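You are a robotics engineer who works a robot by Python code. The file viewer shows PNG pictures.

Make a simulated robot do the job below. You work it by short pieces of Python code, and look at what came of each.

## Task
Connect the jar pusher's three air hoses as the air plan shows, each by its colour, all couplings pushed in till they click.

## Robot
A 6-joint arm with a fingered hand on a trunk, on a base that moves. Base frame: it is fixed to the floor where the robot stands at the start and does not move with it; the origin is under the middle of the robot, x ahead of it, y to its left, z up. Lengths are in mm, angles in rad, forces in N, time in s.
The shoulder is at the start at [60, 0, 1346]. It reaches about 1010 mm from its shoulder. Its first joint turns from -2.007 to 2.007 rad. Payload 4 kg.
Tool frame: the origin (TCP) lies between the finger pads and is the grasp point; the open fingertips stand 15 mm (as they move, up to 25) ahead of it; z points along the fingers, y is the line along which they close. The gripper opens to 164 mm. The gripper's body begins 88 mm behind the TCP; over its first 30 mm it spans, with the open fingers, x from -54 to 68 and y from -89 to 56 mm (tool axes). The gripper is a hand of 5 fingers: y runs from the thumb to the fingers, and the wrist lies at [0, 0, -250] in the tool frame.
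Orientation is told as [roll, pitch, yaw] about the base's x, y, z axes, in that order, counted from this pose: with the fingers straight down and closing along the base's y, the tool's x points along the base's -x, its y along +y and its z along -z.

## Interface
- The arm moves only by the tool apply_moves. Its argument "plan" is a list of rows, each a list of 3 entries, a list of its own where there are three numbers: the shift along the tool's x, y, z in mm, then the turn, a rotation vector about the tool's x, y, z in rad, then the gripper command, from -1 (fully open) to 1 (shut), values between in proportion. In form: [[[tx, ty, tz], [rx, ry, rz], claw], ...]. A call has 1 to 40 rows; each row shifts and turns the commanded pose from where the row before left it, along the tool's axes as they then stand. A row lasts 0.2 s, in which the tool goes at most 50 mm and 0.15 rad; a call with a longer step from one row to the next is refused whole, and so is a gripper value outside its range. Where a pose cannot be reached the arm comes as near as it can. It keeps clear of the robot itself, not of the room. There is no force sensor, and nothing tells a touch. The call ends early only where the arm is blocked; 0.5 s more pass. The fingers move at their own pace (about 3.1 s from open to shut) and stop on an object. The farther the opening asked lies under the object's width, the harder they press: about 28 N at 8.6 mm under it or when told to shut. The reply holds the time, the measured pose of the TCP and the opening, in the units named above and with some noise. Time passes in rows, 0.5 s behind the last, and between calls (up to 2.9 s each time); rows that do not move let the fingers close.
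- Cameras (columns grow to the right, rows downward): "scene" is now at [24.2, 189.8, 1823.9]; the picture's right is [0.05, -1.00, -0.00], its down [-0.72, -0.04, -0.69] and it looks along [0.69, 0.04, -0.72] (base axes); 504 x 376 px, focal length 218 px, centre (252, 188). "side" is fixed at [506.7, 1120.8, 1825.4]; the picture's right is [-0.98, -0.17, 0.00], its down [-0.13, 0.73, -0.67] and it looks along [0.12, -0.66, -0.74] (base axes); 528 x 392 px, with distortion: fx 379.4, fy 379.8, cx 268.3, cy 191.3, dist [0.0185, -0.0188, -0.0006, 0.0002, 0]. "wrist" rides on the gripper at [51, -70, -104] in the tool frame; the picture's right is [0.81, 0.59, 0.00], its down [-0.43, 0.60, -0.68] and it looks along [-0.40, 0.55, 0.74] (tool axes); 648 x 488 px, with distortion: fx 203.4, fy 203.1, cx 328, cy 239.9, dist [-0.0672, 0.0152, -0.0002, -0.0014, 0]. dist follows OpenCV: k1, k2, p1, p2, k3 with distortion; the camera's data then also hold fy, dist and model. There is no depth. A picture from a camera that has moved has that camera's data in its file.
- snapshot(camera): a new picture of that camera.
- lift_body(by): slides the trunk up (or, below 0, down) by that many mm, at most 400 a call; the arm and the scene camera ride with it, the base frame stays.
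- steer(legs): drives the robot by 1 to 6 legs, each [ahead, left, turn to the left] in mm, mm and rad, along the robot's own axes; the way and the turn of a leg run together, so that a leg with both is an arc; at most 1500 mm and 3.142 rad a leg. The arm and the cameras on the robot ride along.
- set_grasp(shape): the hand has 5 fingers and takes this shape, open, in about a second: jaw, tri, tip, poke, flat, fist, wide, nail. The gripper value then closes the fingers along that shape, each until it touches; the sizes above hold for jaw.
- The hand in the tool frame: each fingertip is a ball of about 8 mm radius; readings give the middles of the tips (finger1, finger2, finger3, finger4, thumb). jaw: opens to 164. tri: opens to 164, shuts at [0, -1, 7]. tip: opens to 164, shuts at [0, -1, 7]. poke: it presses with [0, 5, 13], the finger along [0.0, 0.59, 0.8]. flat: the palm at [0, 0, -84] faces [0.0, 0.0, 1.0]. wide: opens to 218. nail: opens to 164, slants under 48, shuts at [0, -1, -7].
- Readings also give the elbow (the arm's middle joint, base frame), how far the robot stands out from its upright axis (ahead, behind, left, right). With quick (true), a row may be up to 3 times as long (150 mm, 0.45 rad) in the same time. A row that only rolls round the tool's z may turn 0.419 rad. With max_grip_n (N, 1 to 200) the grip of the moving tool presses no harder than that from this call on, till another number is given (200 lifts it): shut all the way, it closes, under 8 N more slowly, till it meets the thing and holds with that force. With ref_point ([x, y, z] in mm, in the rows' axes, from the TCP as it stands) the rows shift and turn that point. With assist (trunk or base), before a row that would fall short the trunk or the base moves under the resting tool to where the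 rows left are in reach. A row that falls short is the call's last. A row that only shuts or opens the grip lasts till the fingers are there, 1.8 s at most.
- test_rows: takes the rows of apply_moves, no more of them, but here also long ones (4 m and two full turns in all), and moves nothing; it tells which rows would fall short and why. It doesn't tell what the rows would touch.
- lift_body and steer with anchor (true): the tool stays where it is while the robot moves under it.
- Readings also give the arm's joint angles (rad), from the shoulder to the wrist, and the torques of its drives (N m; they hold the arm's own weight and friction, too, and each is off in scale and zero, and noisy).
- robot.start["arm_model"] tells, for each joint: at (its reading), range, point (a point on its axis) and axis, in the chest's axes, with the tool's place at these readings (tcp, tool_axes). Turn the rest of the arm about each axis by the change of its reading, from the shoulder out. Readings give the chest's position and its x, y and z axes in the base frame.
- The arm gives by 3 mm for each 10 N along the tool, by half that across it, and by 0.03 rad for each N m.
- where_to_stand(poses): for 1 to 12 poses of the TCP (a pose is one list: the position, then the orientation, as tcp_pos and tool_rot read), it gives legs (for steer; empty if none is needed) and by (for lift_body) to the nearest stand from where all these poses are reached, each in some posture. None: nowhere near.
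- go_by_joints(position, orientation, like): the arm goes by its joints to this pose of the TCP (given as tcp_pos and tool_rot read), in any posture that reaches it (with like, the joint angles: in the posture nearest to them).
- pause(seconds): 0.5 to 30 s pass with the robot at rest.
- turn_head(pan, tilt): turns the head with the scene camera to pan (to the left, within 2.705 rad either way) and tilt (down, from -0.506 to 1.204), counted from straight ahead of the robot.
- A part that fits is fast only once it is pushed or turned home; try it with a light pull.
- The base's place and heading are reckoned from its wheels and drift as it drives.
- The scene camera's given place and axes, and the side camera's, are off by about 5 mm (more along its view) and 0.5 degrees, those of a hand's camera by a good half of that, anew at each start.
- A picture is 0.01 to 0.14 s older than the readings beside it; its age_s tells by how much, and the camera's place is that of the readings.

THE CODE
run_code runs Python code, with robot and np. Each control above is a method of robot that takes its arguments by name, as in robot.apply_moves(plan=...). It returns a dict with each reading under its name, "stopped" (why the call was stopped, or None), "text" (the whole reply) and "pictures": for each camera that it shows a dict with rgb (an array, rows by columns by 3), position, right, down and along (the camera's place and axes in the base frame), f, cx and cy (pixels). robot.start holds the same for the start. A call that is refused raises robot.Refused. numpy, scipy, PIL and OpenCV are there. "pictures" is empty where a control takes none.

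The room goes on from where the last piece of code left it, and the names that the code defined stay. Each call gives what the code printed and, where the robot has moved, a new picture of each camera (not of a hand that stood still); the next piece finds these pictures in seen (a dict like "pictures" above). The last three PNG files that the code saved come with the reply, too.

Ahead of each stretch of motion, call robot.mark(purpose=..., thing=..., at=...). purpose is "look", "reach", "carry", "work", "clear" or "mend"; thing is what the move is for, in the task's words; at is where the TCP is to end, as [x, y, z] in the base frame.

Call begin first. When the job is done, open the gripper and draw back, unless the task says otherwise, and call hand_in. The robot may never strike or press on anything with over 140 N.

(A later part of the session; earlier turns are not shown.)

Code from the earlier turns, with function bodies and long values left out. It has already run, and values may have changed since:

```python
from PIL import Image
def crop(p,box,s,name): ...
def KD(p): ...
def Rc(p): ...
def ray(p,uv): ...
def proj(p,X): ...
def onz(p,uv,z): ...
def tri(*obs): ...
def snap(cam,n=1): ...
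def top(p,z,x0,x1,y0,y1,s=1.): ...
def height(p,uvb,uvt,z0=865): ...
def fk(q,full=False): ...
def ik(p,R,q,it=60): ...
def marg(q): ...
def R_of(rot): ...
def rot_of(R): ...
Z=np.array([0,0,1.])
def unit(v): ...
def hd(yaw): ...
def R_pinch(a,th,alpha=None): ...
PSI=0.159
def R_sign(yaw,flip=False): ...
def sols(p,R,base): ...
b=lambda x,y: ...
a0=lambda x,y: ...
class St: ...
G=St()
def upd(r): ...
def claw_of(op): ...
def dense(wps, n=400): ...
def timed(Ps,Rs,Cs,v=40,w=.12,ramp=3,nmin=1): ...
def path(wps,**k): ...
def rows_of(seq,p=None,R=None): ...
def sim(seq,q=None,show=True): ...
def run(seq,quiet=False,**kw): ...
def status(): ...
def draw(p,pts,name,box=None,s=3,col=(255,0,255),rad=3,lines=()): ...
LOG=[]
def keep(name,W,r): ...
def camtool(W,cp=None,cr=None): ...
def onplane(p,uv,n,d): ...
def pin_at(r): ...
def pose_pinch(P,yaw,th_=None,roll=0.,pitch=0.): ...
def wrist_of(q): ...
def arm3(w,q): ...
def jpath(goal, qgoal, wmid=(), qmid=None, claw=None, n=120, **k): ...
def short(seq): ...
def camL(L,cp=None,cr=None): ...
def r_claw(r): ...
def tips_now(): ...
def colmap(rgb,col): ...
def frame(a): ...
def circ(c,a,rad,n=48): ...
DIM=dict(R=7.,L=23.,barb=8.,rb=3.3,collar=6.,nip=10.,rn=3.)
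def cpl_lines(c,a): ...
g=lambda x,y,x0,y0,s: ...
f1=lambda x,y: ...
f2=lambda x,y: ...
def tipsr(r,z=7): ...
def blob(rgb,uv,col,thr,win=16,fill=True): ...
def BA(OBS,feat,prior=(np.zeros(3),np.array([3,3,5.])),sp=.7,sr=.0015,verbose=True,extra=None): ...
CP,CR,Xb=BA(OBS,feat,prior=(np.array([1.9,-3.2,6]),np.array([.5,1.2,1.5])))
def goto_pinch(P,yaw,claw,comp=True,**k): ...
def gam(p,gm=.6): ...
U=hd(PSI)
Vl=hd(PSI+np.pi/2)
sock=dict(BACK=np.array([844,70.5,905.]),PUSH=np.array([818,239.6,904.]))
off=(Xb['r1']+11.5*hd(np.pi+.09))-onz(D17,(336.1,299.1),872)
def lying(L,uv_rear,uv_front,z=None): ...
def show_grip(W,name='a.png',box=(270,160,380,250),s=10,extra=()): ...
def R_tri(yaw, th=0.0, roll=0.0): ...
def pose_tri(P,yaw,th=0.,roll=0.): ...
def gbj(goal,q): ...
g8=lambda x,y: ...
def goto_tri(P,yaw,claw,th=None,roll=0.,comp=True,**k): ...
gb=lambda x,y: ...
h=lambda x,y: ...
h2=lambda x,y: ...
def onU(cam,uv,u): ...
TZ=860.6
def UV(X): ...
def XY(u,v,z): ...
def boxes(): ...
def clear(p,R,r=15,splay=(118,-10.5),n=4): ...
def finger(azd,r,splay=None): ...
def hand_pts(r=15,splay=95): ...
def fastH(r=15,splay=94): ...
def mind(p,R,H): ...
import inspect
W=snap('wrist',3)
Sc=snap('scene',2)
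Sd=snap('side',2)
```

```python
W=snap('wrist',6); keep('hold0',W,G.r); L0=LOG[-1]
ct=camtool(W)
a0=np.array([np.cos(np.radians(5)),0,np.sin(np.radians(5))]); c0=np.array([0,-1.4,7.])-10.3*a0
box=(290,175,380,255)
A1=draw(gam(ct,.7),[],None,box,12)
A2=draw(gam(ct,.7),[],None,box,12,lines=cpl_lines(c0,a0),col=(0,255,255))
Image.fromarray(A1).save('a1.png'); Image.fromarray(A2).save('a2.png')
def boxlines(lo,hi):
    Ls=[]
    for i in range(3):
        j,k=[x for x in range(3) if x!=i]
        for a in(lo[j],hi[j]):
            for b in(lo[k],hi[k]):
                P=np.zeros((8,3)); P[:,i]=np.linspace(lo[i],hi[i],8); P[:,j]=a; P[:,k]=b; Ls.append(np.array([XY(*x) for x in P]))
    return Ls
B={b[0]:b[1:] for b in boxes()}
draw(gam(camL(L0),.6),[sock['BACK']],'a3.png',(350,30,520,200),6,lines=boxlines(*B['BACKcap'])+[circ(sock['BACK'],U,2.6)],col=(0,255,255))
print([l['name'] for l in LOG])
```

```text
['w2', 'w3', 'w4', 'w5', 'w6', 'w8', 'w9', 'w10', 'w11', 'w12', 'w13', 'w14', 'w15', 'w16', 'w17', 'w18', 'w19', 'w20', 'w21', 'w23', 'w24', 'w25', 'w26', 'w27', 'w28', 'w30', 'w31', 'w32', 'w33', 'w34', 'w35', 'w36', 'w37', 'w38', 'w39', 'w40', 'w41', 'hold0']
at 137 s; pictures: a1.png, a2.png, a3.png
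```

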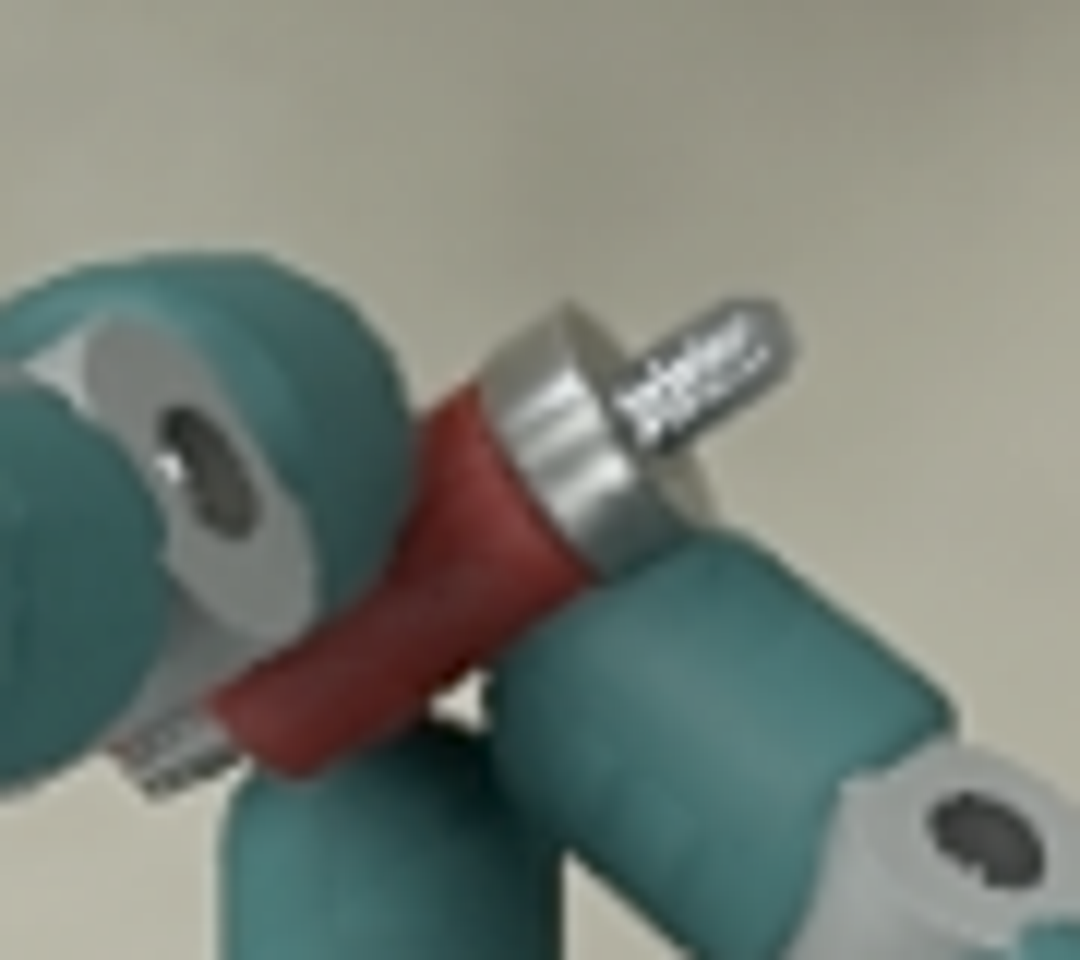

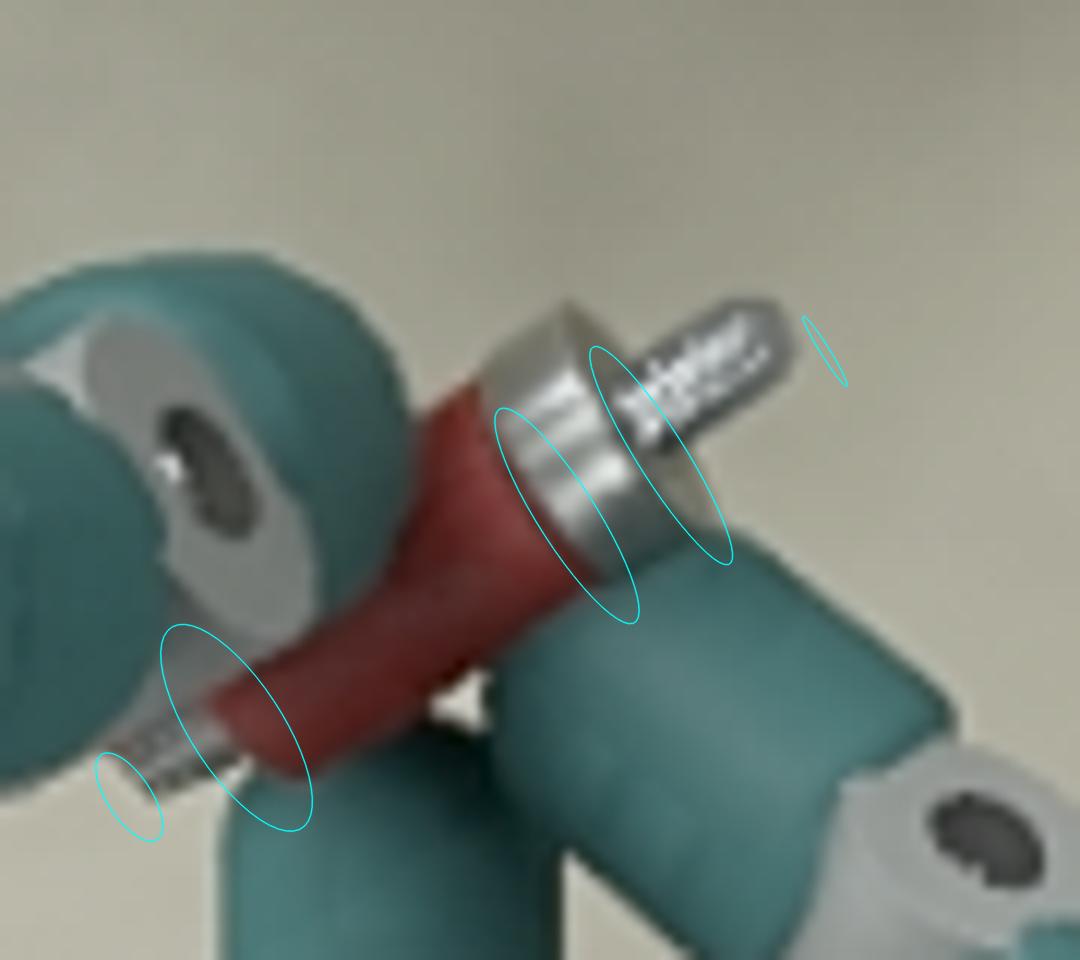

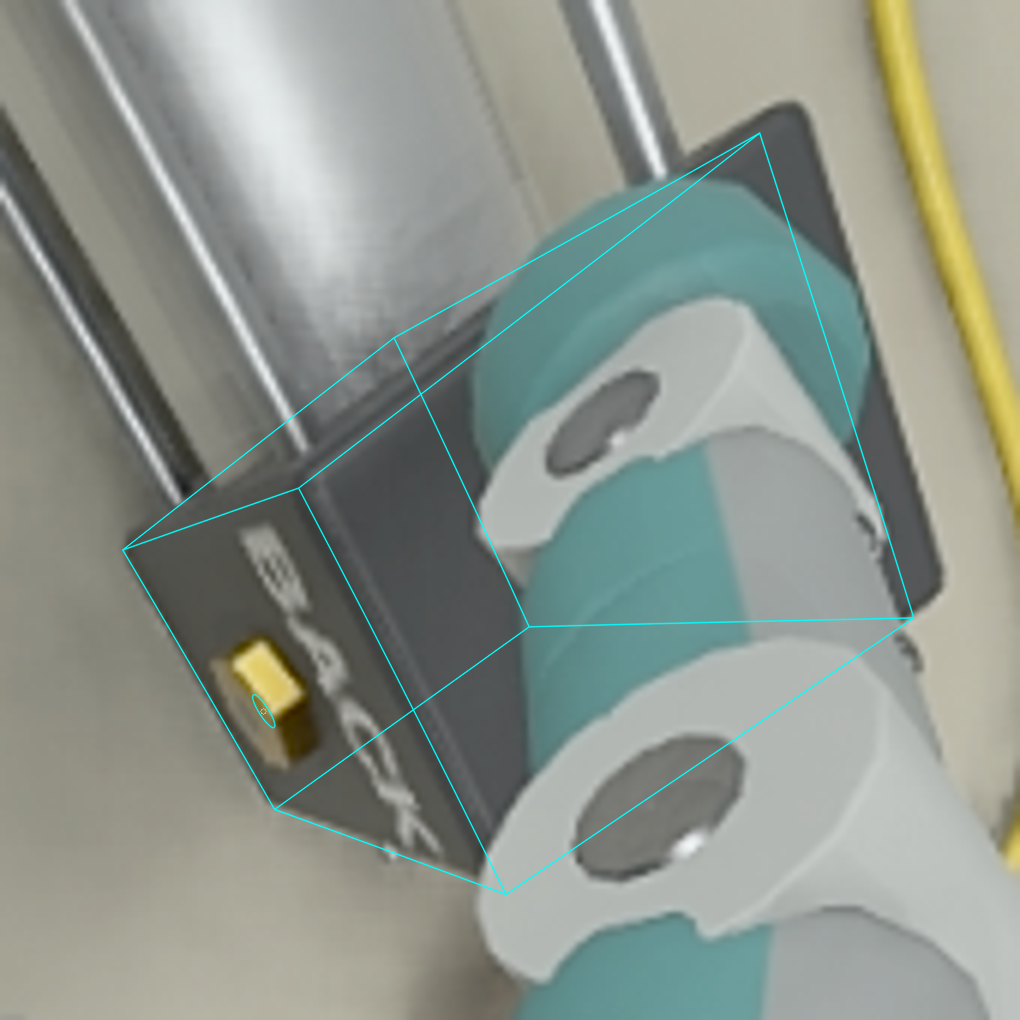

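```python
np.set_printoptions(precision=2,suppress=True)
for yy in(-1.4,-3):
    X=[onplane(ct,g(*q,290,175,12),[0,1,0],yy) for q in[(135,772),(643,410),(778,322)]]
    print(yy,np.array(X), 'pitch',np.degrees(np.arctan2(*(X[2]-X[0])[[2,0]])),'len',np.linalg.norm(X[1]-X[0]),np.linalg.norm(X[2]-X[1]))
    e=[onplane(ct,g(*q,290,175,12),ct['along'],X[1]@ct['along']) for q in[(568,300),(718,520)]]; print('collar dia',np.linalg.norm(e[0]-e[1]))
cw=camL(L0)
for zt in(941,942.6,944):
    print(zt,[UV(onz(cw,g(*q,350,30,6),zt))[:2]-UV(sock['BACK'])[:2] for q in[(310,468),(800,97),(950,592),(510,880)]])
print('foot',[UV(onz(cw,g(*q,350,30,6),TZ))[:2]-UV(sock['BACK'])[:2] for q in[(123,540),(277,808)]])
print(CP,CR)
for n_ in('w39','w40','w41'):
    L=[l for l in LOG if l['name']==n_][0]; print(n_,L['p'],L['tips'][[1,2,4]])
```

```text
-1.4 [[-18.02  -1.4    7.35]
 [ 17.32  -1.4   13.48]
 [ 25.91  -1.4   14.28]] pitch 8.967055239210383 len 35.871914008893754 8.624225208275424
collar dia 14.40445653293552
-3 [[-16.34  -3.     4.83]
 [ 18.15  -3.    10.81]
 [ 26.53  -3.    11.59]] pitch 8.96705523921039 len 35.00606724278873 8.416060751121124
collar dia 14.056773604629818
941 [array([ 6.4 , 25.64]), array([59.23, 25.08]), array([ 59.39, -25.71]), array([  5.65, -24.59])]
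942.6 [array([ 5.84, 25.81]), array([58.07, 25.26]), array([ 58.22, -24.95]), array([  5.1 , -23.85])]
944 [array([ 5.35, 25.95]), array([57.05, 25.41]), array([ 57.2 , -24.29]), array([  4.62, -23.2 ])]
foot [array([ 4.84, 26.08]), array([  4.5 , -25.15])]
[ 51.68 -67.69 -97.1 ] [[ 0.81 -0.44 -0.39]
 [ 0.58  0.6   0.55]
 [-0.01 -0.68  0.74]]
w39 [369.7 615.5 925.8] [[  7.2  10.7   6.7]
 [ -8.3  12.2   5.8]
 [ -0.5 -13.3   6.1]]
w40 [770.9  54.5 965.1] [[  8.4   9.7   6.7]
 [ -8.9  11.    6.2]
 [ -0.1 -12.8   6.9]]
w41 [771.   54.4 965. ] [[  8.4   9.7   6.7]
 [ -8.9  11.    6.2]
 [ -0.1 -12.8   6.9]]
at 137 s; pictures: none, as the robot has not moved
```

```python
_boxes=boxes
def boxes():
    B=_boxes(); out=[]
    for nm,lo,hi in B:
        lo=list(lo);hi=list(hi)
        if nm.endswith('cap'): lo[0]+=1; hi[0]+=4; lo[1]+=.5; hi[1]+=.5
        if nm in('rod2',): lo[0]+=3; hi[0]+=3
        if nm=='tube': continue
        out.append((nm,tuple(lo),tuple(hi)))
    u,v0,z=UV(sock['BACK']); v1=UV(sock['PUSH'])[1]
    out+=[('tube',(u+8,v0,z-10),(u+54,v1,z+10)),('tube',(u+14,v0,z-18),(u+48,v1,z+18)),('tube',(u+22,v0,z-23),(u+40,v1,z+23))]
    return out
BX=boxes(); LO=np.array([b[1] for b in BX]); HI=np.array([b[2] for b in BX]); H94=fastH(13.5,94)
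rad=np.radians
def pose_pt(P,ptool,th,roll=0.,yaw=PSI):
    R=R_tri(yaw,th,roll); return np.array(P,float)-R@np.array(ptool,float),R
Tt=np.array([24,-2.2,12.6]); 
T0=sock['BACK']+(5-2.8)*U+12*Vl+26*Z
wps=[(*pose_pt(T0-22*U+18*Z-4*Vl,Tt,rad(9),rad(5)),G.claw),(*pose_pt(T0-4*U+6*Z,Tt,rad(6),0),G.claw),(*pose_pt(T0-1.5*U,Tt,rad(-8),0),G.claw)]
seq=path(wps,v=14,w=.06,ramp=2)
for s in seq: print(np.round(UV(s[0]+s[1]@Tt)-UV(sock['BACK']),1),mind(s[0],s[1],H94))
Q=sim(seq); print(short(seq))
for th,ro in((33,30),(35,30),(38,30)):
    p,R=pose_tri(sock['BACK']-27*U,PSI,rad(th),rad(ro)); print(th,ro,clear(p,R,splay=94),sols(p,R,G.cp))
```

```text
[-46.3   2.   52.9] (np.float64(29.539174590460448), 'f1/BACKcap')
[-38.3   3.8  50.7] (np.float64(26.468743800574636), 'f1/BACKcap')
[-26.5   6.5  46.8] (np.float64(21.385467435537485), 'f1/BACKcap')
[-15.2   9.1  41.3] (np.float64(15.135518291489081), 'f1/BACKcap')
[-4.9 11.6 34.2] (np.float64(8.714607724804122), 'f1/BACKcap')
[-1.  12.  31.3] (np.float64(7.070077251670979), 'f1/BACKcap')
[ 0.4 12.  29.9] (np.float64(5.42586447323842), 'f1/rod2')
[ 1.1 12.  28.5] (np.float64(4.553451586787817), 'f1/rod2')
[ 1.2 12.  27.2] (np.float64(4.1206998741442185), 'f1/rod2')
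[ 1.  12.  26.4] (np.float64(3.696604406032005), 'f1/rod2')
[ 0.7 12.  26. ] (np.float64(3.3554165901194803), 'f1/rod2')
IK fail [775.03  57.33 964.3 ]
IK fail [782.66  60.63 962.35]
IK fail [793.93  65.52 958.71]
IK fail [804.76  70.27 953.85]
IK fail [814.65  74.71 947.43]
IK fail [818.87  76.09 945.68]
IK fail [820.84  76.42 945.6 ]
IK fail [822.26  76.64 945.55]
IK fail [823.12  76.76 945.53]
IK fail [823.37  76.8  945.52]
IK fail [823.4   76.8  945.52]
rows 11 end q [-0.42  2.58  0.03  0.01  0.67  1.81] min margins [ 1.49  0.13 -0.    2.1   0.75  1.11] max step [0.86 1.6  2.03 0.73 0.17 1.58]
every row is in reach
33 30 f4/table:8 f1/BACKcap:10 f2/paddle:14 f2/BACKcap:16 []
35 30 f4/table:6 f1/BACKcap:13 f2/paddle:15 f2/BACKcap:16 []
38 30 f4/table:2 f1/BACKcap:16 f2/BACKcap:17 f2/paddle:18 []
at 137 s; pictures: scene, wrist, side
```

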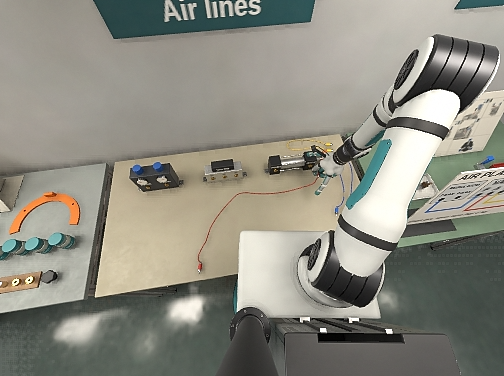

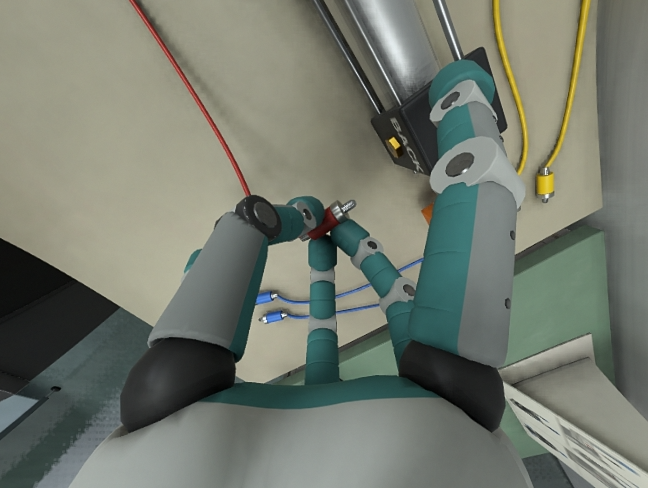

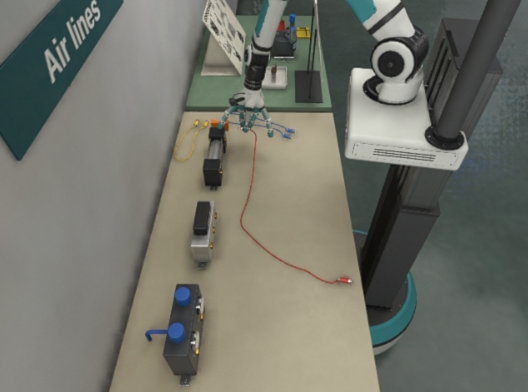

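```python
TC=T0.copy(); T0=np.array(robot.start['arm_model']['tcp'],float)
p_,R_=fk(G.q); print(G.cp+G.cR@p_,G.p)
Q=sim(seq)
for th,ro in((33,30),(35,30),(35,35)):
    p,R=pose_tri(sock['BACK']-27*U,PSI,rad(th),rad(ro)); print(th,ro,clear(p,R,splay=94),sols(p,R,G.cp))
p,R=pose_tri(sock['BACK']-32*U,PSI,rad(35),rad(30))
sv=(G.pc,G.Rc); G.pc,G.Rc=seq[-1][:2]
s2=path([(p,R,G.claw)]); G.pc,G.Rc=sv
print(np.round(sim(s2,Q[-1]),2))
```

```text
[769.31  53.65 966.19] [771.   54.4 965. ]
rows 11 end q [ 0.16  0.91  1.72 -0.07  0.65  1.31] min margins [1.55 1.06 0.5  2.1  0.77 1.69] max step [0.04 0.03 0.05 0.2  0.08 0.23]
33 30 f4/table:8 f1/BACKcap:10 f2/paddle:14 f2/BACKcap:16 [array([ 0.56,  1.06,  1.91,  1.58,  0.74, -0.5 ]), array([ 0.56,  1.06,  1.91, -1.56, -0.74,  2.64])]
35 30 f4/table:6 f1/BACKcap:13 f2/paddle:15 f2/BACKcap:16 [array([ 0.57,  1.07,  1.92,  1.64,  0.76, -0.56]), array([ 0.57,  1.07,  1.92, -1.51, -0.76,  2.58])]
35 35 f4/table:10 f1/BACKcap:12 f2/paddle:15 f2/BACKcap:16 [array([ 0.59,  1.1 ,  1.87,  1.55,  0.83, -0.46]), array([ 0.59,  1.1 ,  1.87, -1.59, -0.83,  2.68])]
rows 11 end q [ 0.57  1.06  1.93  1.64  0.76 -0.58] min margins [1.38 1.2  0.62 1.22 0.65 1.69] max step [0.05 0.04 0.05 0.33 0.1  0.35]
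[[ 0.16  0.91  1.72 -0.07  0.65  1.31]
 [ 0.17  0.91  1.73 -0.04  0.62  1.28]
 [ 0.19  0.9   1.76  0.04  0.56  1.2 ]
 [ 0.23  0.89  1.81  0.19  0.49  1.04]
 [ 0.28  0.88  1.85  0.45  0.43  0.76]
 [ 0.34  0.89  1.89  0.78  0.4   0.41]
 [ 0.39  0.91  1.92  1.1   0.43  0.07]
 [ 0.44  0.94  1.94  1.35  0.5  -0.2 ]
 [ 0.5   0.98  1.95  1.51  0.6  -0.39]
 [ 0.54  1.02  1.94  1.59  0.68 -0.5 ]
 [ 0.56  1.05  1.94  1.62  0.73 -0.55]
 [ 0.57  1.06  1.93  1.64  0.76 -0.58]]
at 137 s; pictures: none, as the robot has not moved
```

```python
robot.mark(purpose="carry",thing="red hose coupling",at=[float(x) for x in seq[-1][0]])
r=run(seq)
W=snap('wrist',4); keep('piv0',W,r); L1=LOG[-1]
Bd={b[0]:b[1:] for b in boxes()}
draw(gam(camL(L1),.6),[sock['BACK']],'a3.png',(280,130,420,270),7,lines=boxlines(*Bd['BACKcap'])+[circ(sock['BACK'],U,2.6)],col=(0,255,255))
draw(gam(camL(L1),.6),[],'a1.png',(290,165,390,255),11)
print('tip centre rel port',UV(G.p+G.R@Tt)-UV(sock['BACK']))
```

```text
t 139.6 p [822.8  76.4 946. ] err [-0.6 -0.4  0.5] rot err mrad [ 0.1 -0.6 -1.4] open 12.7
 tips [[89.3, -29.3, 5.9], [8.2, 9.6, 5.8], [-8.6, 11.6, 5.5], [-89.6, -28.4, 4.6], [-0.9, -12.4, 5.9]]
 q [0.161, 0.908, 0.0, 1.726, -0.073, 0.641, 1.311] tau [-0.22, -24.95, 0.98, -4.47, 0.04, -0.18, -0.23]
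tip centre rel port [ 0.05 11.67 26.5 ]
at 140 s; pictures: scene, wrist, side, a3.png, a1.png
```

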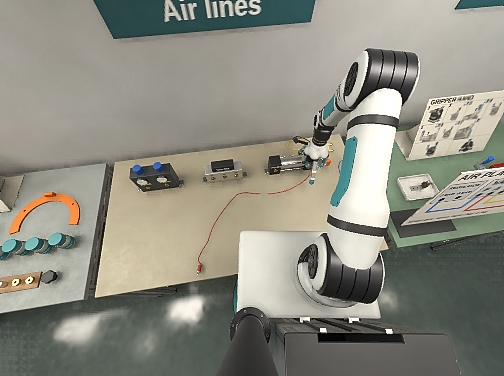

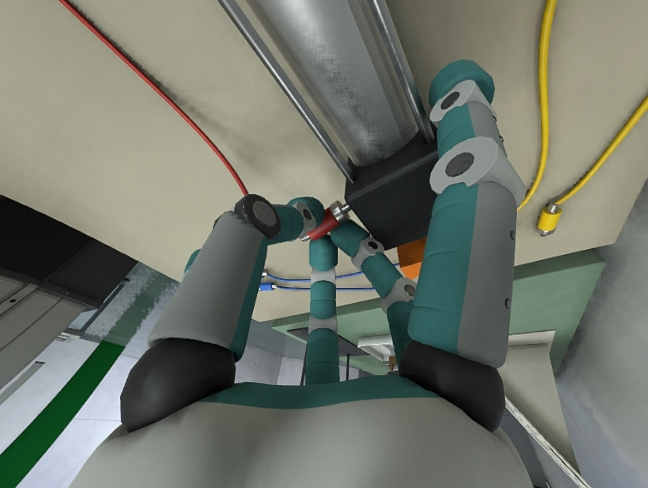

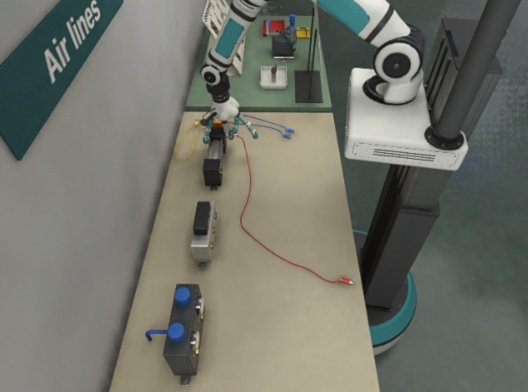

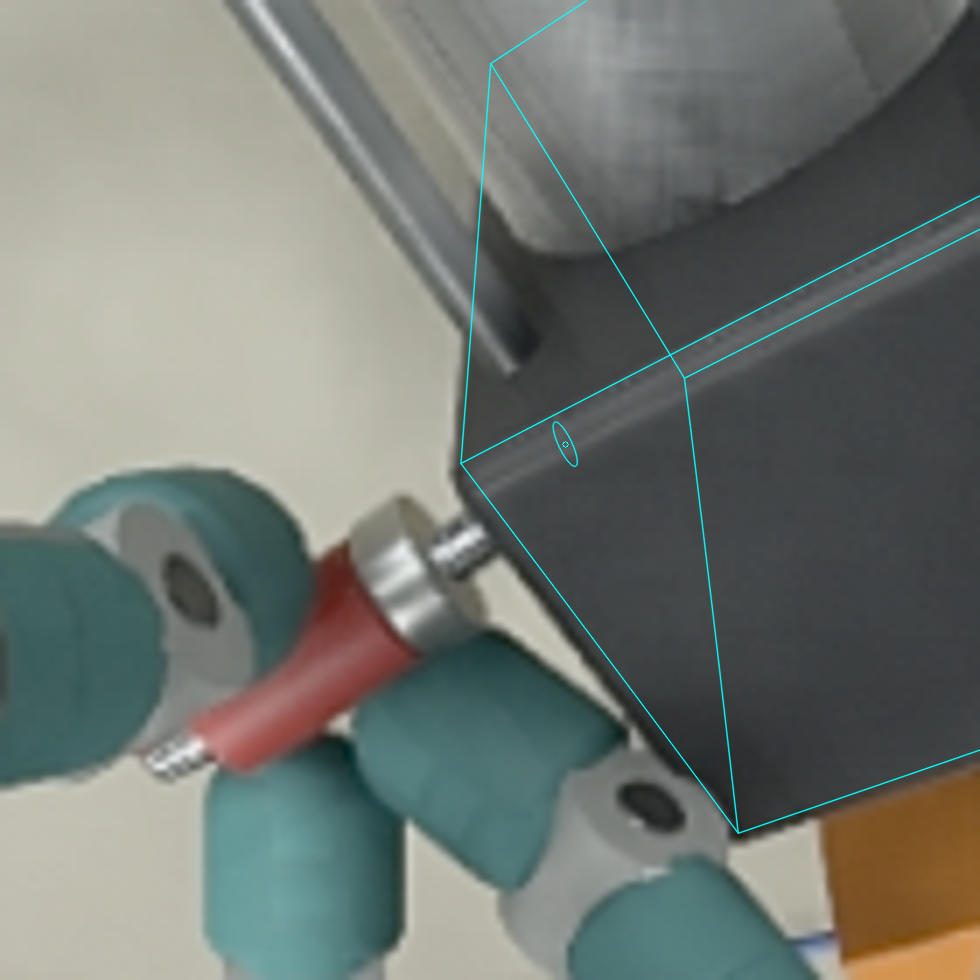

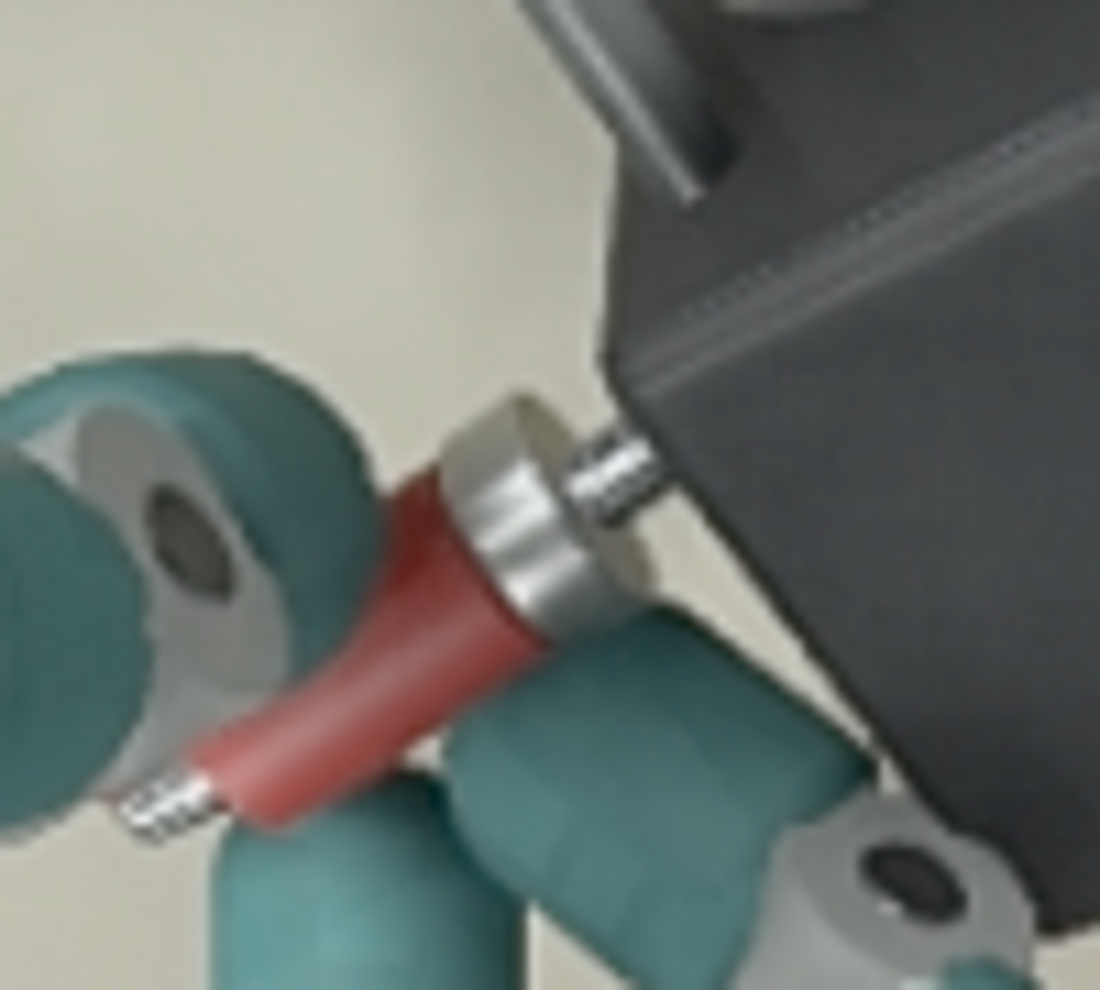

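```python
pS,RS=G.pc.copy(),G.Rc.copy(); LP=26.3; AL0=rad(17)
def arcp(al,pre): return pS+(pre+LP*(np.cos(AL0)-np.cos(al)))*U+LP*(np.sin(al)-np.sin(AL0))*Z
seq=[(arcp(AL0,2.5),RS,G.claw),(arcp(rad(18),4.5),RS,G.claw),(arcp(rad(22),5),RS,G.claw),(arcp(rad(26),5),RS,G.claw),(arcp(rad(30),5),RS,G.claw)]
robot.mark(purpose="work",thing="red hose coupling",at=[float(x) for x in seq[-1][0]])
r=run(seq)
W=snap('wrist',4); keep('piv1',W,r); L2=LOG[-1]
draw(gam(camL(L2),.6),[],'a1.png',(290,165,390,255),11)
```

```text
t 141.0 p [826.8  76.6 951.5] err [-3.9 -1.4  0.5] rot err mrad [-1.8  5.1  1.7] open 12.7
 tips [[89.3, -29.3, 5.9], [6.9, 10.3, 6.3], [-9.9, 10.9, 5.9], [-89.6, -28.4, 4.6], [-0.4, -11.7, 5.6]]
 q [0.155, 0.906, 0.0, 1.71, -0.073, 0.663, 1.314] tau [-0.51, -26.28, 1.06, -7.66, 0.21, -1.5, -0.1]
at 141 s; pictures: scene, wrist, side, a1.png
```

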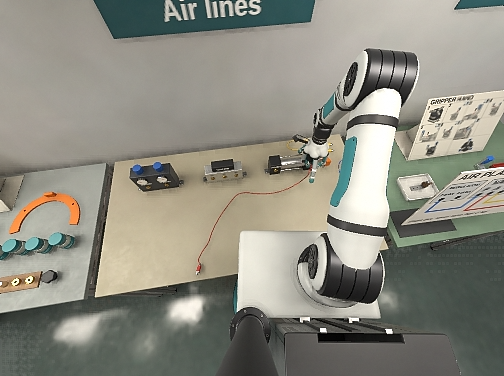

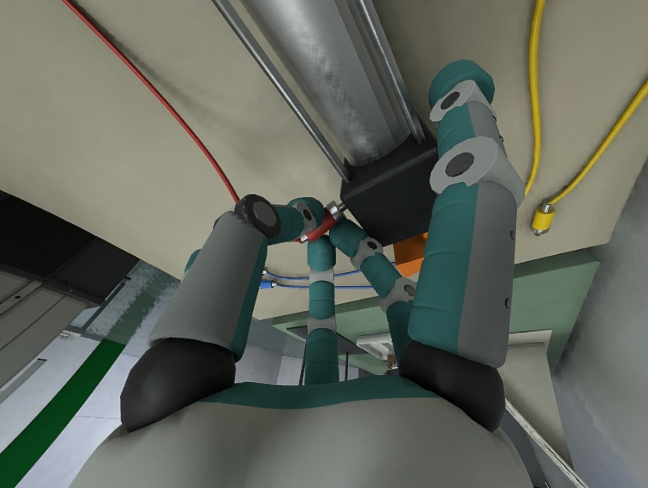

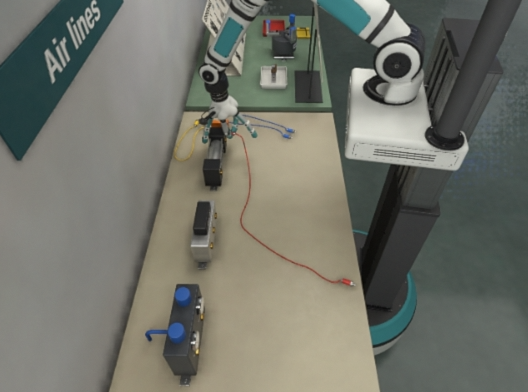

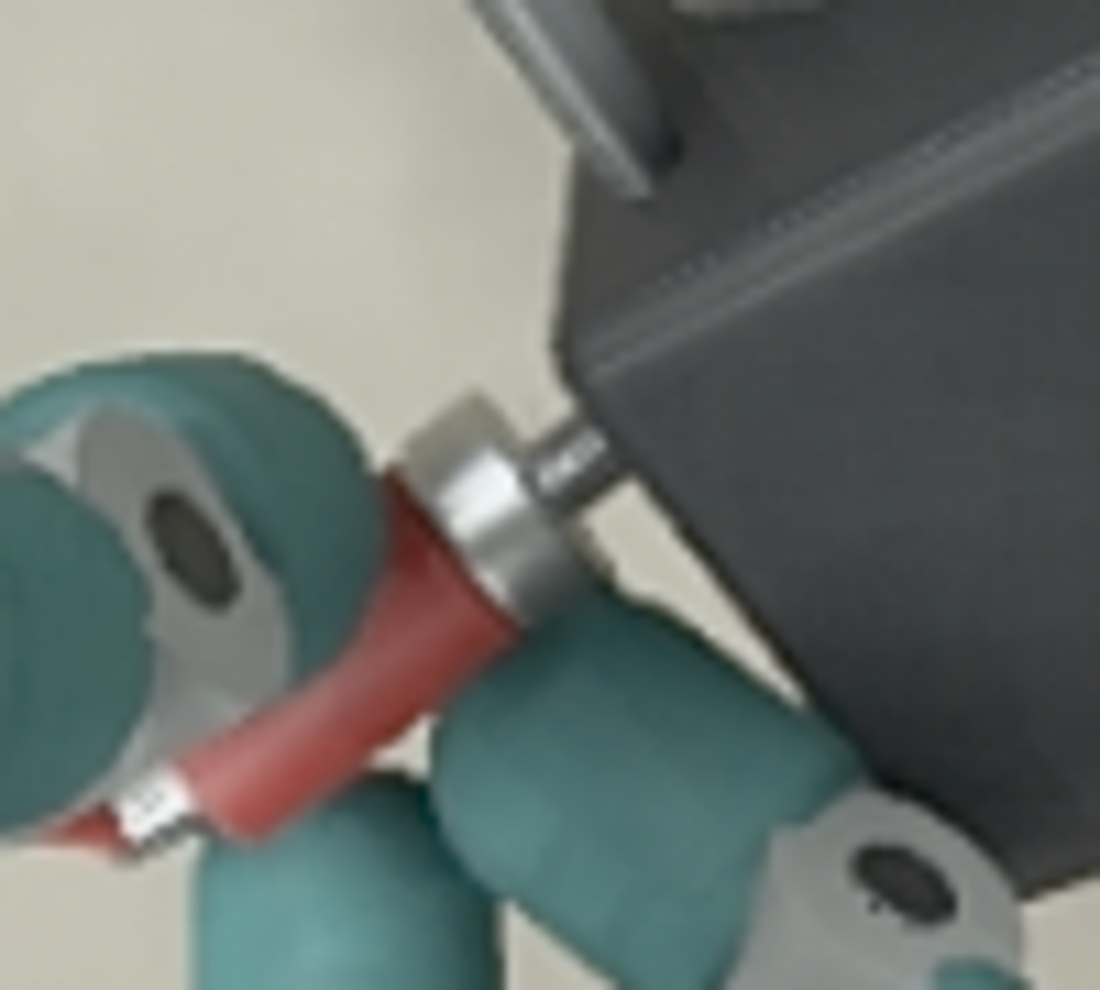

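```python
def ingrip(W,barb,front,box0,s,yy=-2.2,show=True):
    ct=camtool(W); X=[onplane(ct,g(*q,*box0,s),[0,1,0],yy) for q in(barb,front)]
    d=X[1]-X[0]; a=unit(d)
    if show: print('barb end',X[0],'collar front',X[1],'len %.1f pitch %.1f'%(np.linalg.norm(d),np.degrees(np.arctan2(d[2],d[0]))),'z at x=0 %.1f'%(X[0][2]-X[0][0]*d[2]/d[0]))
    return X[1],a
ingrip(L1['W'],(128,822),(589,489),(290,165),11)
ingrip(L2['W'],(118,832),(543,486),(290,165),11)
```

```text
barb end [-16.75  -2.2    5.4 ] collar front [17.69 -2.2  11.86] len 35.0 pitch 10.6 z at x=0 8.5
barb end [-17.51  -2.2    4.98] collar front [14.65 -2.2  14.84] len 33.6 pitch 17.0 z at x=0 10.3
at 141 s; pictures: none, as the robot has not moved
```

```python
seq=[(arcp(rad(a_),pre),RS,G.claw) for a_,pre in((34,5),(39,5),(44,4.5))]
e=seq[-1][0]; seq+=[(e-4*U+1*Z,RS,G.claw),(e-8*U+2*Z,RS,G.claw)]
robot.mark(purpose="work",thing="red hose coupling",at=[float(x) for x in seq[-1][0]])
r=run(seq)
W=snap('wrist',4); keep('piv2',W,r); L3=LOG[-1]
draw(gam(camL(L3),.6),[],'a1.png',(290,165,390,255),11)
```

```text
t 142.3 p [826.1  76.9 957.2] err [-0.  -0.3 -0.9] rot err mrad [-1.7 -1.9  0.9] open 8.2
 tips [[113.2, -37.2, -10.7], [6.9, 10.3, 6.3], [-7.7, 9.9, 6.3], [-112.9, -36.2, -11.0], [-0.4, -11.7, 5.6]]
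 q [0.159, 0.883, 0.0, 1.728, -0.072, 0.66, 1.311] tau [0.51, -24.84, 1.3, -4.58, 0.03, 0.0, -0.2]
at 142 s; pictures: scene, wrist, side, a1.png
```

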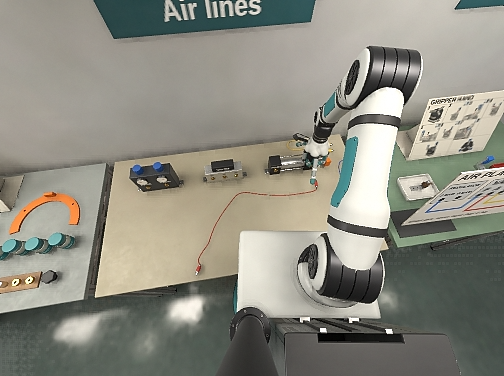

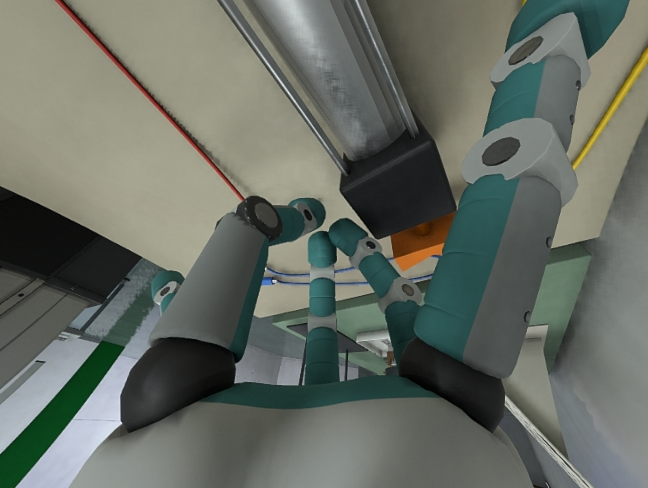

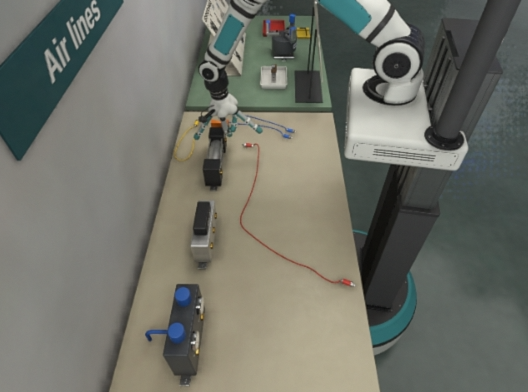

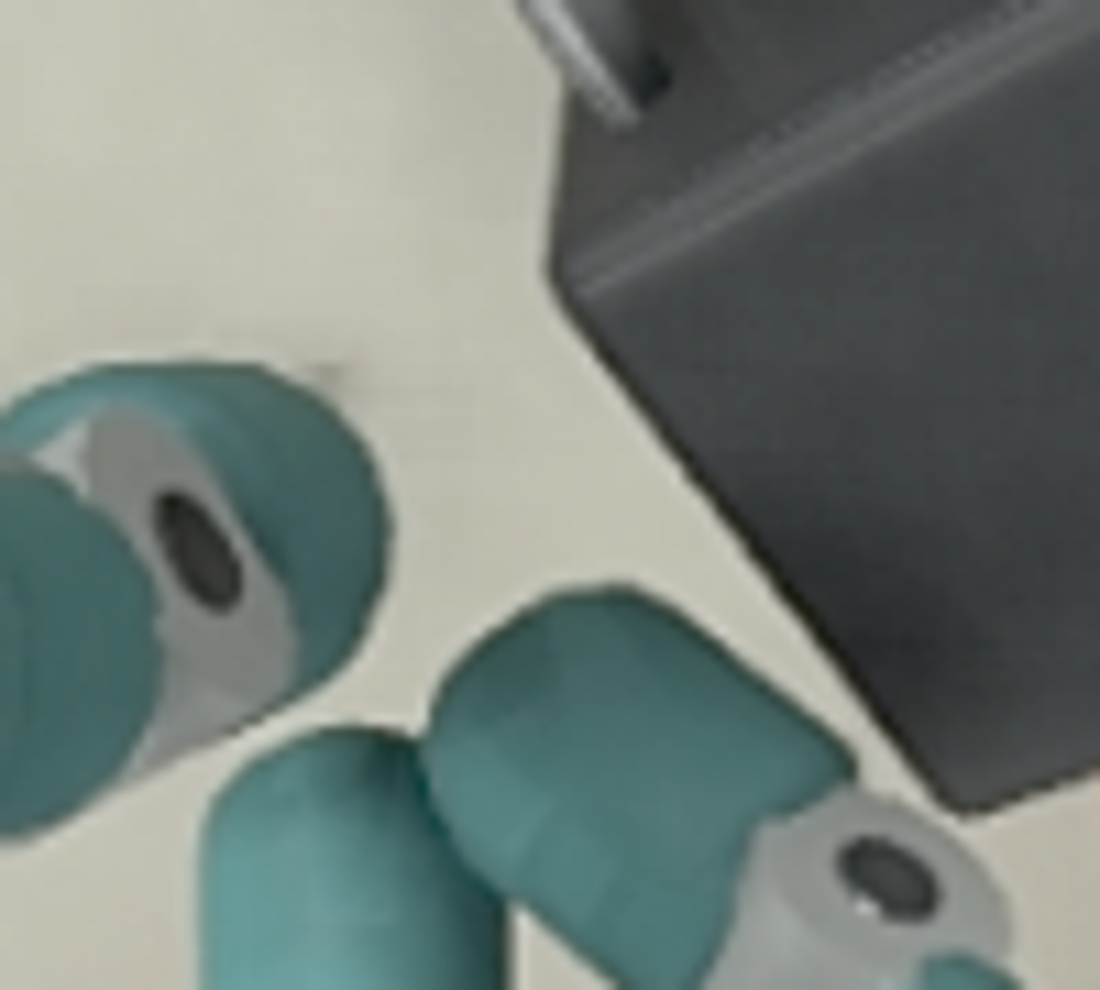

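```python
for l in LOG:
    t=l['tips']; print(l['name'],np.round(l['p'],1),'r',np.round(np.hypot(t[:,0],t[:,1]),1),'z',t[:,2])
ct=camtool(L3['W'])
Ls=[]
for t in L3['tips'][[1,2,4]]: Ls.append(circ(t,unit(t-CP),8))
draw(gam(ct,.6),L3['tips'],'a1.png',(270,175,400,285),8,lines=Ls,col=(255,255,0))
print(G.r['text'])
```

```text
w2 [ 687.8 -102.1 1268.5] r [118.5  90.6  90.8 119.2  90.6] z [-10.9   7.3   7.3 -11.    7.5]
w3 [ 658.5  330.9 1354.5] r [116.5  37.6  38.1 117.9  38.1] z [-9.5  7.   7.3 -8.2  6.4]
w4 [ 643.8  326.7 1284.1] r [104.4  10.9   9.4 103.    5.7] z [-0.7  7.1  7.6  1.2  6.6]
w5 [ 642.9  324.4 1301.4] r [100.6  10.9   8.9 105.7   5.7] z [ 1.1  7.1  6.3 -0.2  6.6]
w6 [ 578.2 -412.4 1306.7] r [100.6   9.2   8.9 105.7   7.4] z [ 1.1  7.   6.3 -0.2  6.5]
w8 [ 594.6 -410.3 1284.3] r [118.3  33.2  33.6 118.3  33. ] z [-10.5   7.2   7.4 -11.3   8.4]
w9 [ 698.9 -119.7 1385.4] r [118.3  33.2  33.4 118.3  33. ] z [-10.5   7.2   5.8 -11.3   8.4]
w10 [ 698.8 -121.3 1286. ] r [89.8 90.1 89.4 90.3 89.8] z [6.5 7.1 6.9 6.4 7. ]
w11 [ 444.2  589.5 1005.3] r [43.2 43.  42.7 42.1 42.5] z [5.  6.  5.7 7.5 7.2]
w12 [415.8 584.4 924.6] r [27.4 26.2 25.8 25.7 28.7] z [4.  3.9 3.7 4.4 4.8]
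w13 [407.5 584.1 895.1] r [32.  32.5 32.2 31.6 33.4] z [6.8 6.9 7.1 6.9 7.1]
w14 [406.6 579.  889.4] r [20.9 16.6 16.3 15.6 19.5] z [7.2 7.  7.1 6.7 6.9]
w15 [406.7 579.  889.7] r [17.8  8.6  9.8  8.5 11.7] z [12.4 11.5 11.6 10.9 10.2]
w16 [406.2 579.1 916.6] r [15.2  2.2  8.9  7.7 11.1] z [ 9.9  8.4 10.3 11.   8.8]
w17 [769.5  57.1 980.7] r [13.   1.4  7.8  7.9  9.9] z [ 9.1  7.8 11.  11.1  8.3]
w18 [564.8 463.4 971.3] r [31.8 30.5 30.  31.1 30.5] z [5.9 7.6 7.  6.  6.9]
w19 [569.4 459.8 917.5] r [31.8 30.5 30.  31.1 30.5] z [5.9 7.6 7.  6.  6.9]
w20 [567.  460.6 891.3] r [30.6 30.5 30.  31.1 29.8] z [6.2 7.6 7.  6.  6. ]
w21 [570.7 461.3 882.6] r [12.  17.3 17.3 18.  18. ] z [2.7 6.2 6.8 6.3 6.3]
w23 [578.5 454.7 918.2] r [31.6 31.  31.6 31.6 30.8] z [6.3 6.3 7.5 7.4 7.5]
w24 [411.8 618.8 970.5] r [31.6 31.  31.6 31.6 30.8] z [7.  6.3 7.5 7.4 7.5]
w25 [411.8 618.8 970.5] r [31.6 31.  31.6 31.6 30.8] z [7.  6.3 7.5 7.4 7.5]
w26 [377.1 582.9 914.7] r [31.6 31.  31.6 31.6 30.8] z [7.  6.3 7.5 7.4 7.5]
w27 [379.5 583.2 888.2] r [30.5 31.  31.6 31.6 30.5] z [7.3 6.3 7.5 7.4 5.8]
w28 [377.4 582.6 883. ] r [14.9 17.7 18.6 16.6 20.7] z [3.3 5.1 5.1 5.2 4.8]
w30 [376.5 582.3 890.5] r [31.4 30.6 30.8 31.3 32.8] z [6.7 7.2 7.1 7.6 6.1]
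w31 [376.9 583.6 890.7] r [31.2 30.6 30.8 31.3 29.5] z [7.4 7.2 7.1 7.6 7.1]
w32 [372.9 581.1 885.3] r [24.9 13.4 11.  10.3 13.3] z [6.1 7.2 8.1 8.2 9.3]
w33 [392.7 584.3 903.3] r [21.9  8.1 11.1  9.   9.8] z [5.7 5.8 8.3 8.9 8.2]
w34 [392.7 584.3 903.3] r [21.9  8.1 11.1  9.   9.8] z [5.7 5.8 8.3 8.9 8.2]
w35 [336.  614.1 964.2] r [118.3  90.1  89.7 118.8  89.3] z [-10.7   6.9   6.9 -11.1   6.2]
w36 [334.3 615.2 897.1] r [117.3  21.   22.4 117.4  25.3] z [ -9.9   5.6   5.6 -10.4   6. ]
w37 [334.2 616.2 876.4] r [118.8  23.5  23.2 119.2  23.8] z [-10.9   5.5   6.4 -10.8   5.5]
w38 [334.  616.4 876.5] r [119.1  14.3  16.6 116.4  14.1] z [-11.5   7.1   5.5 -10.1   7.3]
w39 [369.7 615.5 925.8] r [95.4 12.9 14.8 94.  13.3] z [3.4 6.7 5.8 4.6 6.1]
w40 [770.9  54.5 965.1] r [94.  12.8 14.1 94.  12.8] z [5.9 6.7 6.2 4.6 6.9]
w41 [771.   54.4 965. ] r [94.  12.8 14.1 94.  12.8] z [5.9 6.7 6.2 4.6 6.9]
hold0 [771.   54.4 965. ] r [94.  12.8 14.1 94.  12.8] z [5.9 6.7 6.2 4.6 6.9]
piv0 [822.8  76.4 946. ] r [94.  12.6 14.4 94.  12.4] z [5.9 5.8 5.5 4.6 5.9]
piv1 [826.8  76.6 951.5] r [94.  12.4 14.7 94.  11.7] z [5.9 6.3 5.9 4.6 5.6]
piv2 [826.1  76.9 957.2] r [119.2  12.4  12.5 118.6  11.7] z [-10.7   6.3   6.3 -11.    5.6]
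time_s: 142.3
tcp_pos: [826.1, 76.9, 957.2]
tool_rot: [0.002, -0.138, -2.982]
opening: 8.2
shape: tri
fingertips: [[113.2, -37.2, -10.7], [6.9, 10.3, 6.3], [-7.7, 9.9, 6.3], [-112.9, -36.2, -11.0], [-0.4, -11.7, 5.6]]
joint angles: [0.159, 0.883, 0.0, 1.728, -0.072, 0.66, 1.311]
joint torques: [0.51, -24.84, 1.3, -4.58, 0.03, 0.0, -0.2]
elbow: [621.8, 117.2, 1536.0]
joints allow a turn about the tool's z of: [1.571, -4.189]
trunk travel left (down, up): [-868.0, 122.0]
robot x, y, heading: [268.5, 165.3, -0.003]
stands out: [677.0, 344.0, 319.0, 319.0]
chest position: [271.7, 168.4, 1340.9]
chest axes: [[1.0, -0.0019, -0.0018], [0.0019, 1.0, -0.0005], [0.0018, 0.0005, 1.0]]
head pan, tilt: [-0.002, 1.1]
at 142 s; pictures: a1.png
```

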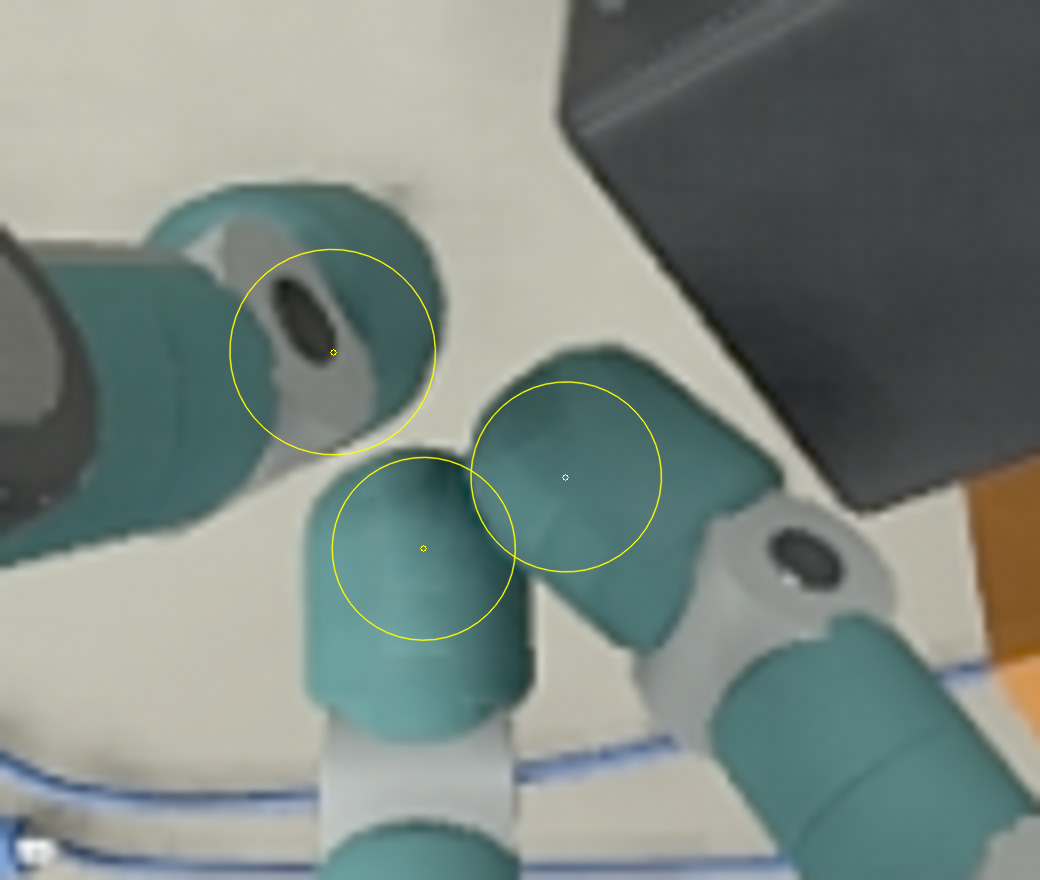

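```python
for l in LOG:
    c=camL(l); out=[]
    for k in('A','R1'):
        X=sock[k]+25*U+30*Z; d=X-c['position']; ca=unit(d)@c['along']; uv=proj(c,X)
        out.append((k,int(np.linalg.norm(d)),np.round(uv).tolist() if ca>.3 else None))
    print(l['name'],out)
Sd=snap('side',8); Sc=snap('scene',8); print(off)
Bd={b[0]:b[1:] for b in boxes()}
Ls=sum([boxlines(*b[1:]) for b in boxes() if b[0] in('valve','sol','reg','gauge')],[])
Sd2=dict(Sd); Sd2['position']=np.array(Sd['position'])+off
a=draw(gam(Sd2,.7),[],None,(140,185,250,392),5); b=draw(gam(Sd2,.7),[sock[k] for k in('A','B','P','R1')],None,(140,185,250,392),5,lines=Ls,col=(0,255,255))
Image.fromarray(np.hstack([a,b])).save('a1.png')
a=draw(gam(Sc,.7),[],None,(120,150,340,205),6); b=draw(gam(Sc,.7),[sock[k] for k in('A','B','P','R1')],None,(120,150,340,205),6,lines=Ls+boxlines(*Bd['PUSHcap']),col=(0,255,255))
Image.fromarray(np.vstack([a,b])).save('a2.png')
```

```text
w2 [('A', 801, [393.0, 286.0]), ('R1', 1097, [434.0, 316.0])]
w3 [('A', 579, [416.0, 178.0]), ('R1', 720, [584.0, 106.0])]
w4 [('A', 523, [427.0, 193.0]), ('R1', 677, [628.0, 113.0])]
w5 [('A', 539, [426.0, 190.0]), ('R1', 690, [616.0, 113.0])]
w6 [('A', 1020, None), ('R1', 1315, None)]
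w8 [('A', 1004, None), ('R1', 1303, None)]
w9 [('A', 805, [681.0, -10.0]), ('R1', 1071, None)]
w10 [('A', 744, [843.0, -60.0]), ('R1', 1026, None)]
w11 [('A', 270, None), ('R1', 300, None)]
w12 [('A', 284, None), ('R1', 312, None)]
w13 [('A', 294, None), ('R1', 320, None)]
w14 [('A', 293, None), ('R1', 325, None)]
w15 [('A', 293, None), ('R1', 325, None)]
w16 [('A', 291, None), ('R1', 323, None)]
w17 [('A', 476, [659.0, 199.0]), ('R1', 802, None)]
w18 [('A', 342, [447.0, 211.0]), ('R1', 394, None)]
w19 [('A', 335, [448.0, 248.0]), ('R1', 393, None)]
w20 [('A', 340, [448.0, 266.0]), ('R1', 396, None)]
w21 [('A', 338, [447.0, 272.0]), ('R1', 394, None)]
w23 [('A', 324, [452.0, 262.0]), ('R1', 390, None)]
w24 [('A', 308, None), ('R1', 298, None)]
w25 [('A', 308, None), ('R1', 298, None)]
w26 [('A', 336, None), ('R1', 327, None)]
w27 [('A', 335, None), ('R1', 326, None)]
w28 [('A', 337, None), ('R1', 328, None)]
w30 [('A', 337, None), ('R1', 328, None)]
w31 [('A', 324, None), ('R1', 339, None)]
w32 [('A', 327, None), ('R1', 344, None)]
w33 [('A', 308, None), ('R1', 327, None)]
w34 [('A', 308, None), ('R1', 327, None)]
w35 [('A', 491, None), ('R1', 527, [61.0, 364.0])]
w36 [('A', 479, None), ('R1', 515, [-6.0, 433.0])]
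w37 [('A', 479, None), ('R1', 514, [-26.0, 467.0])]
w38 [('A', 479, None), ('R1', 514, [-27.0, 467.0])]
w39 [('A', 451, None), ('R1', 492, [68.0, 397.0])]
w40 [('A', 407, None), ('R1', 745, None)]
w41 [('A', 407, None), ('R1', 745, None)]
hold0 [('A', 407, None), ('R1', 745, None)]
piv0 [('A', 352, None), ('R1', 698, None)]
piv1 [('A', 354, None), ('R1', 699, None)]
piv2 [('A', 355, None), ('R1', 700, None)]
[-4.36  2.23 -4.85]
at 142 s; pictures: a1.png, a2.png
```

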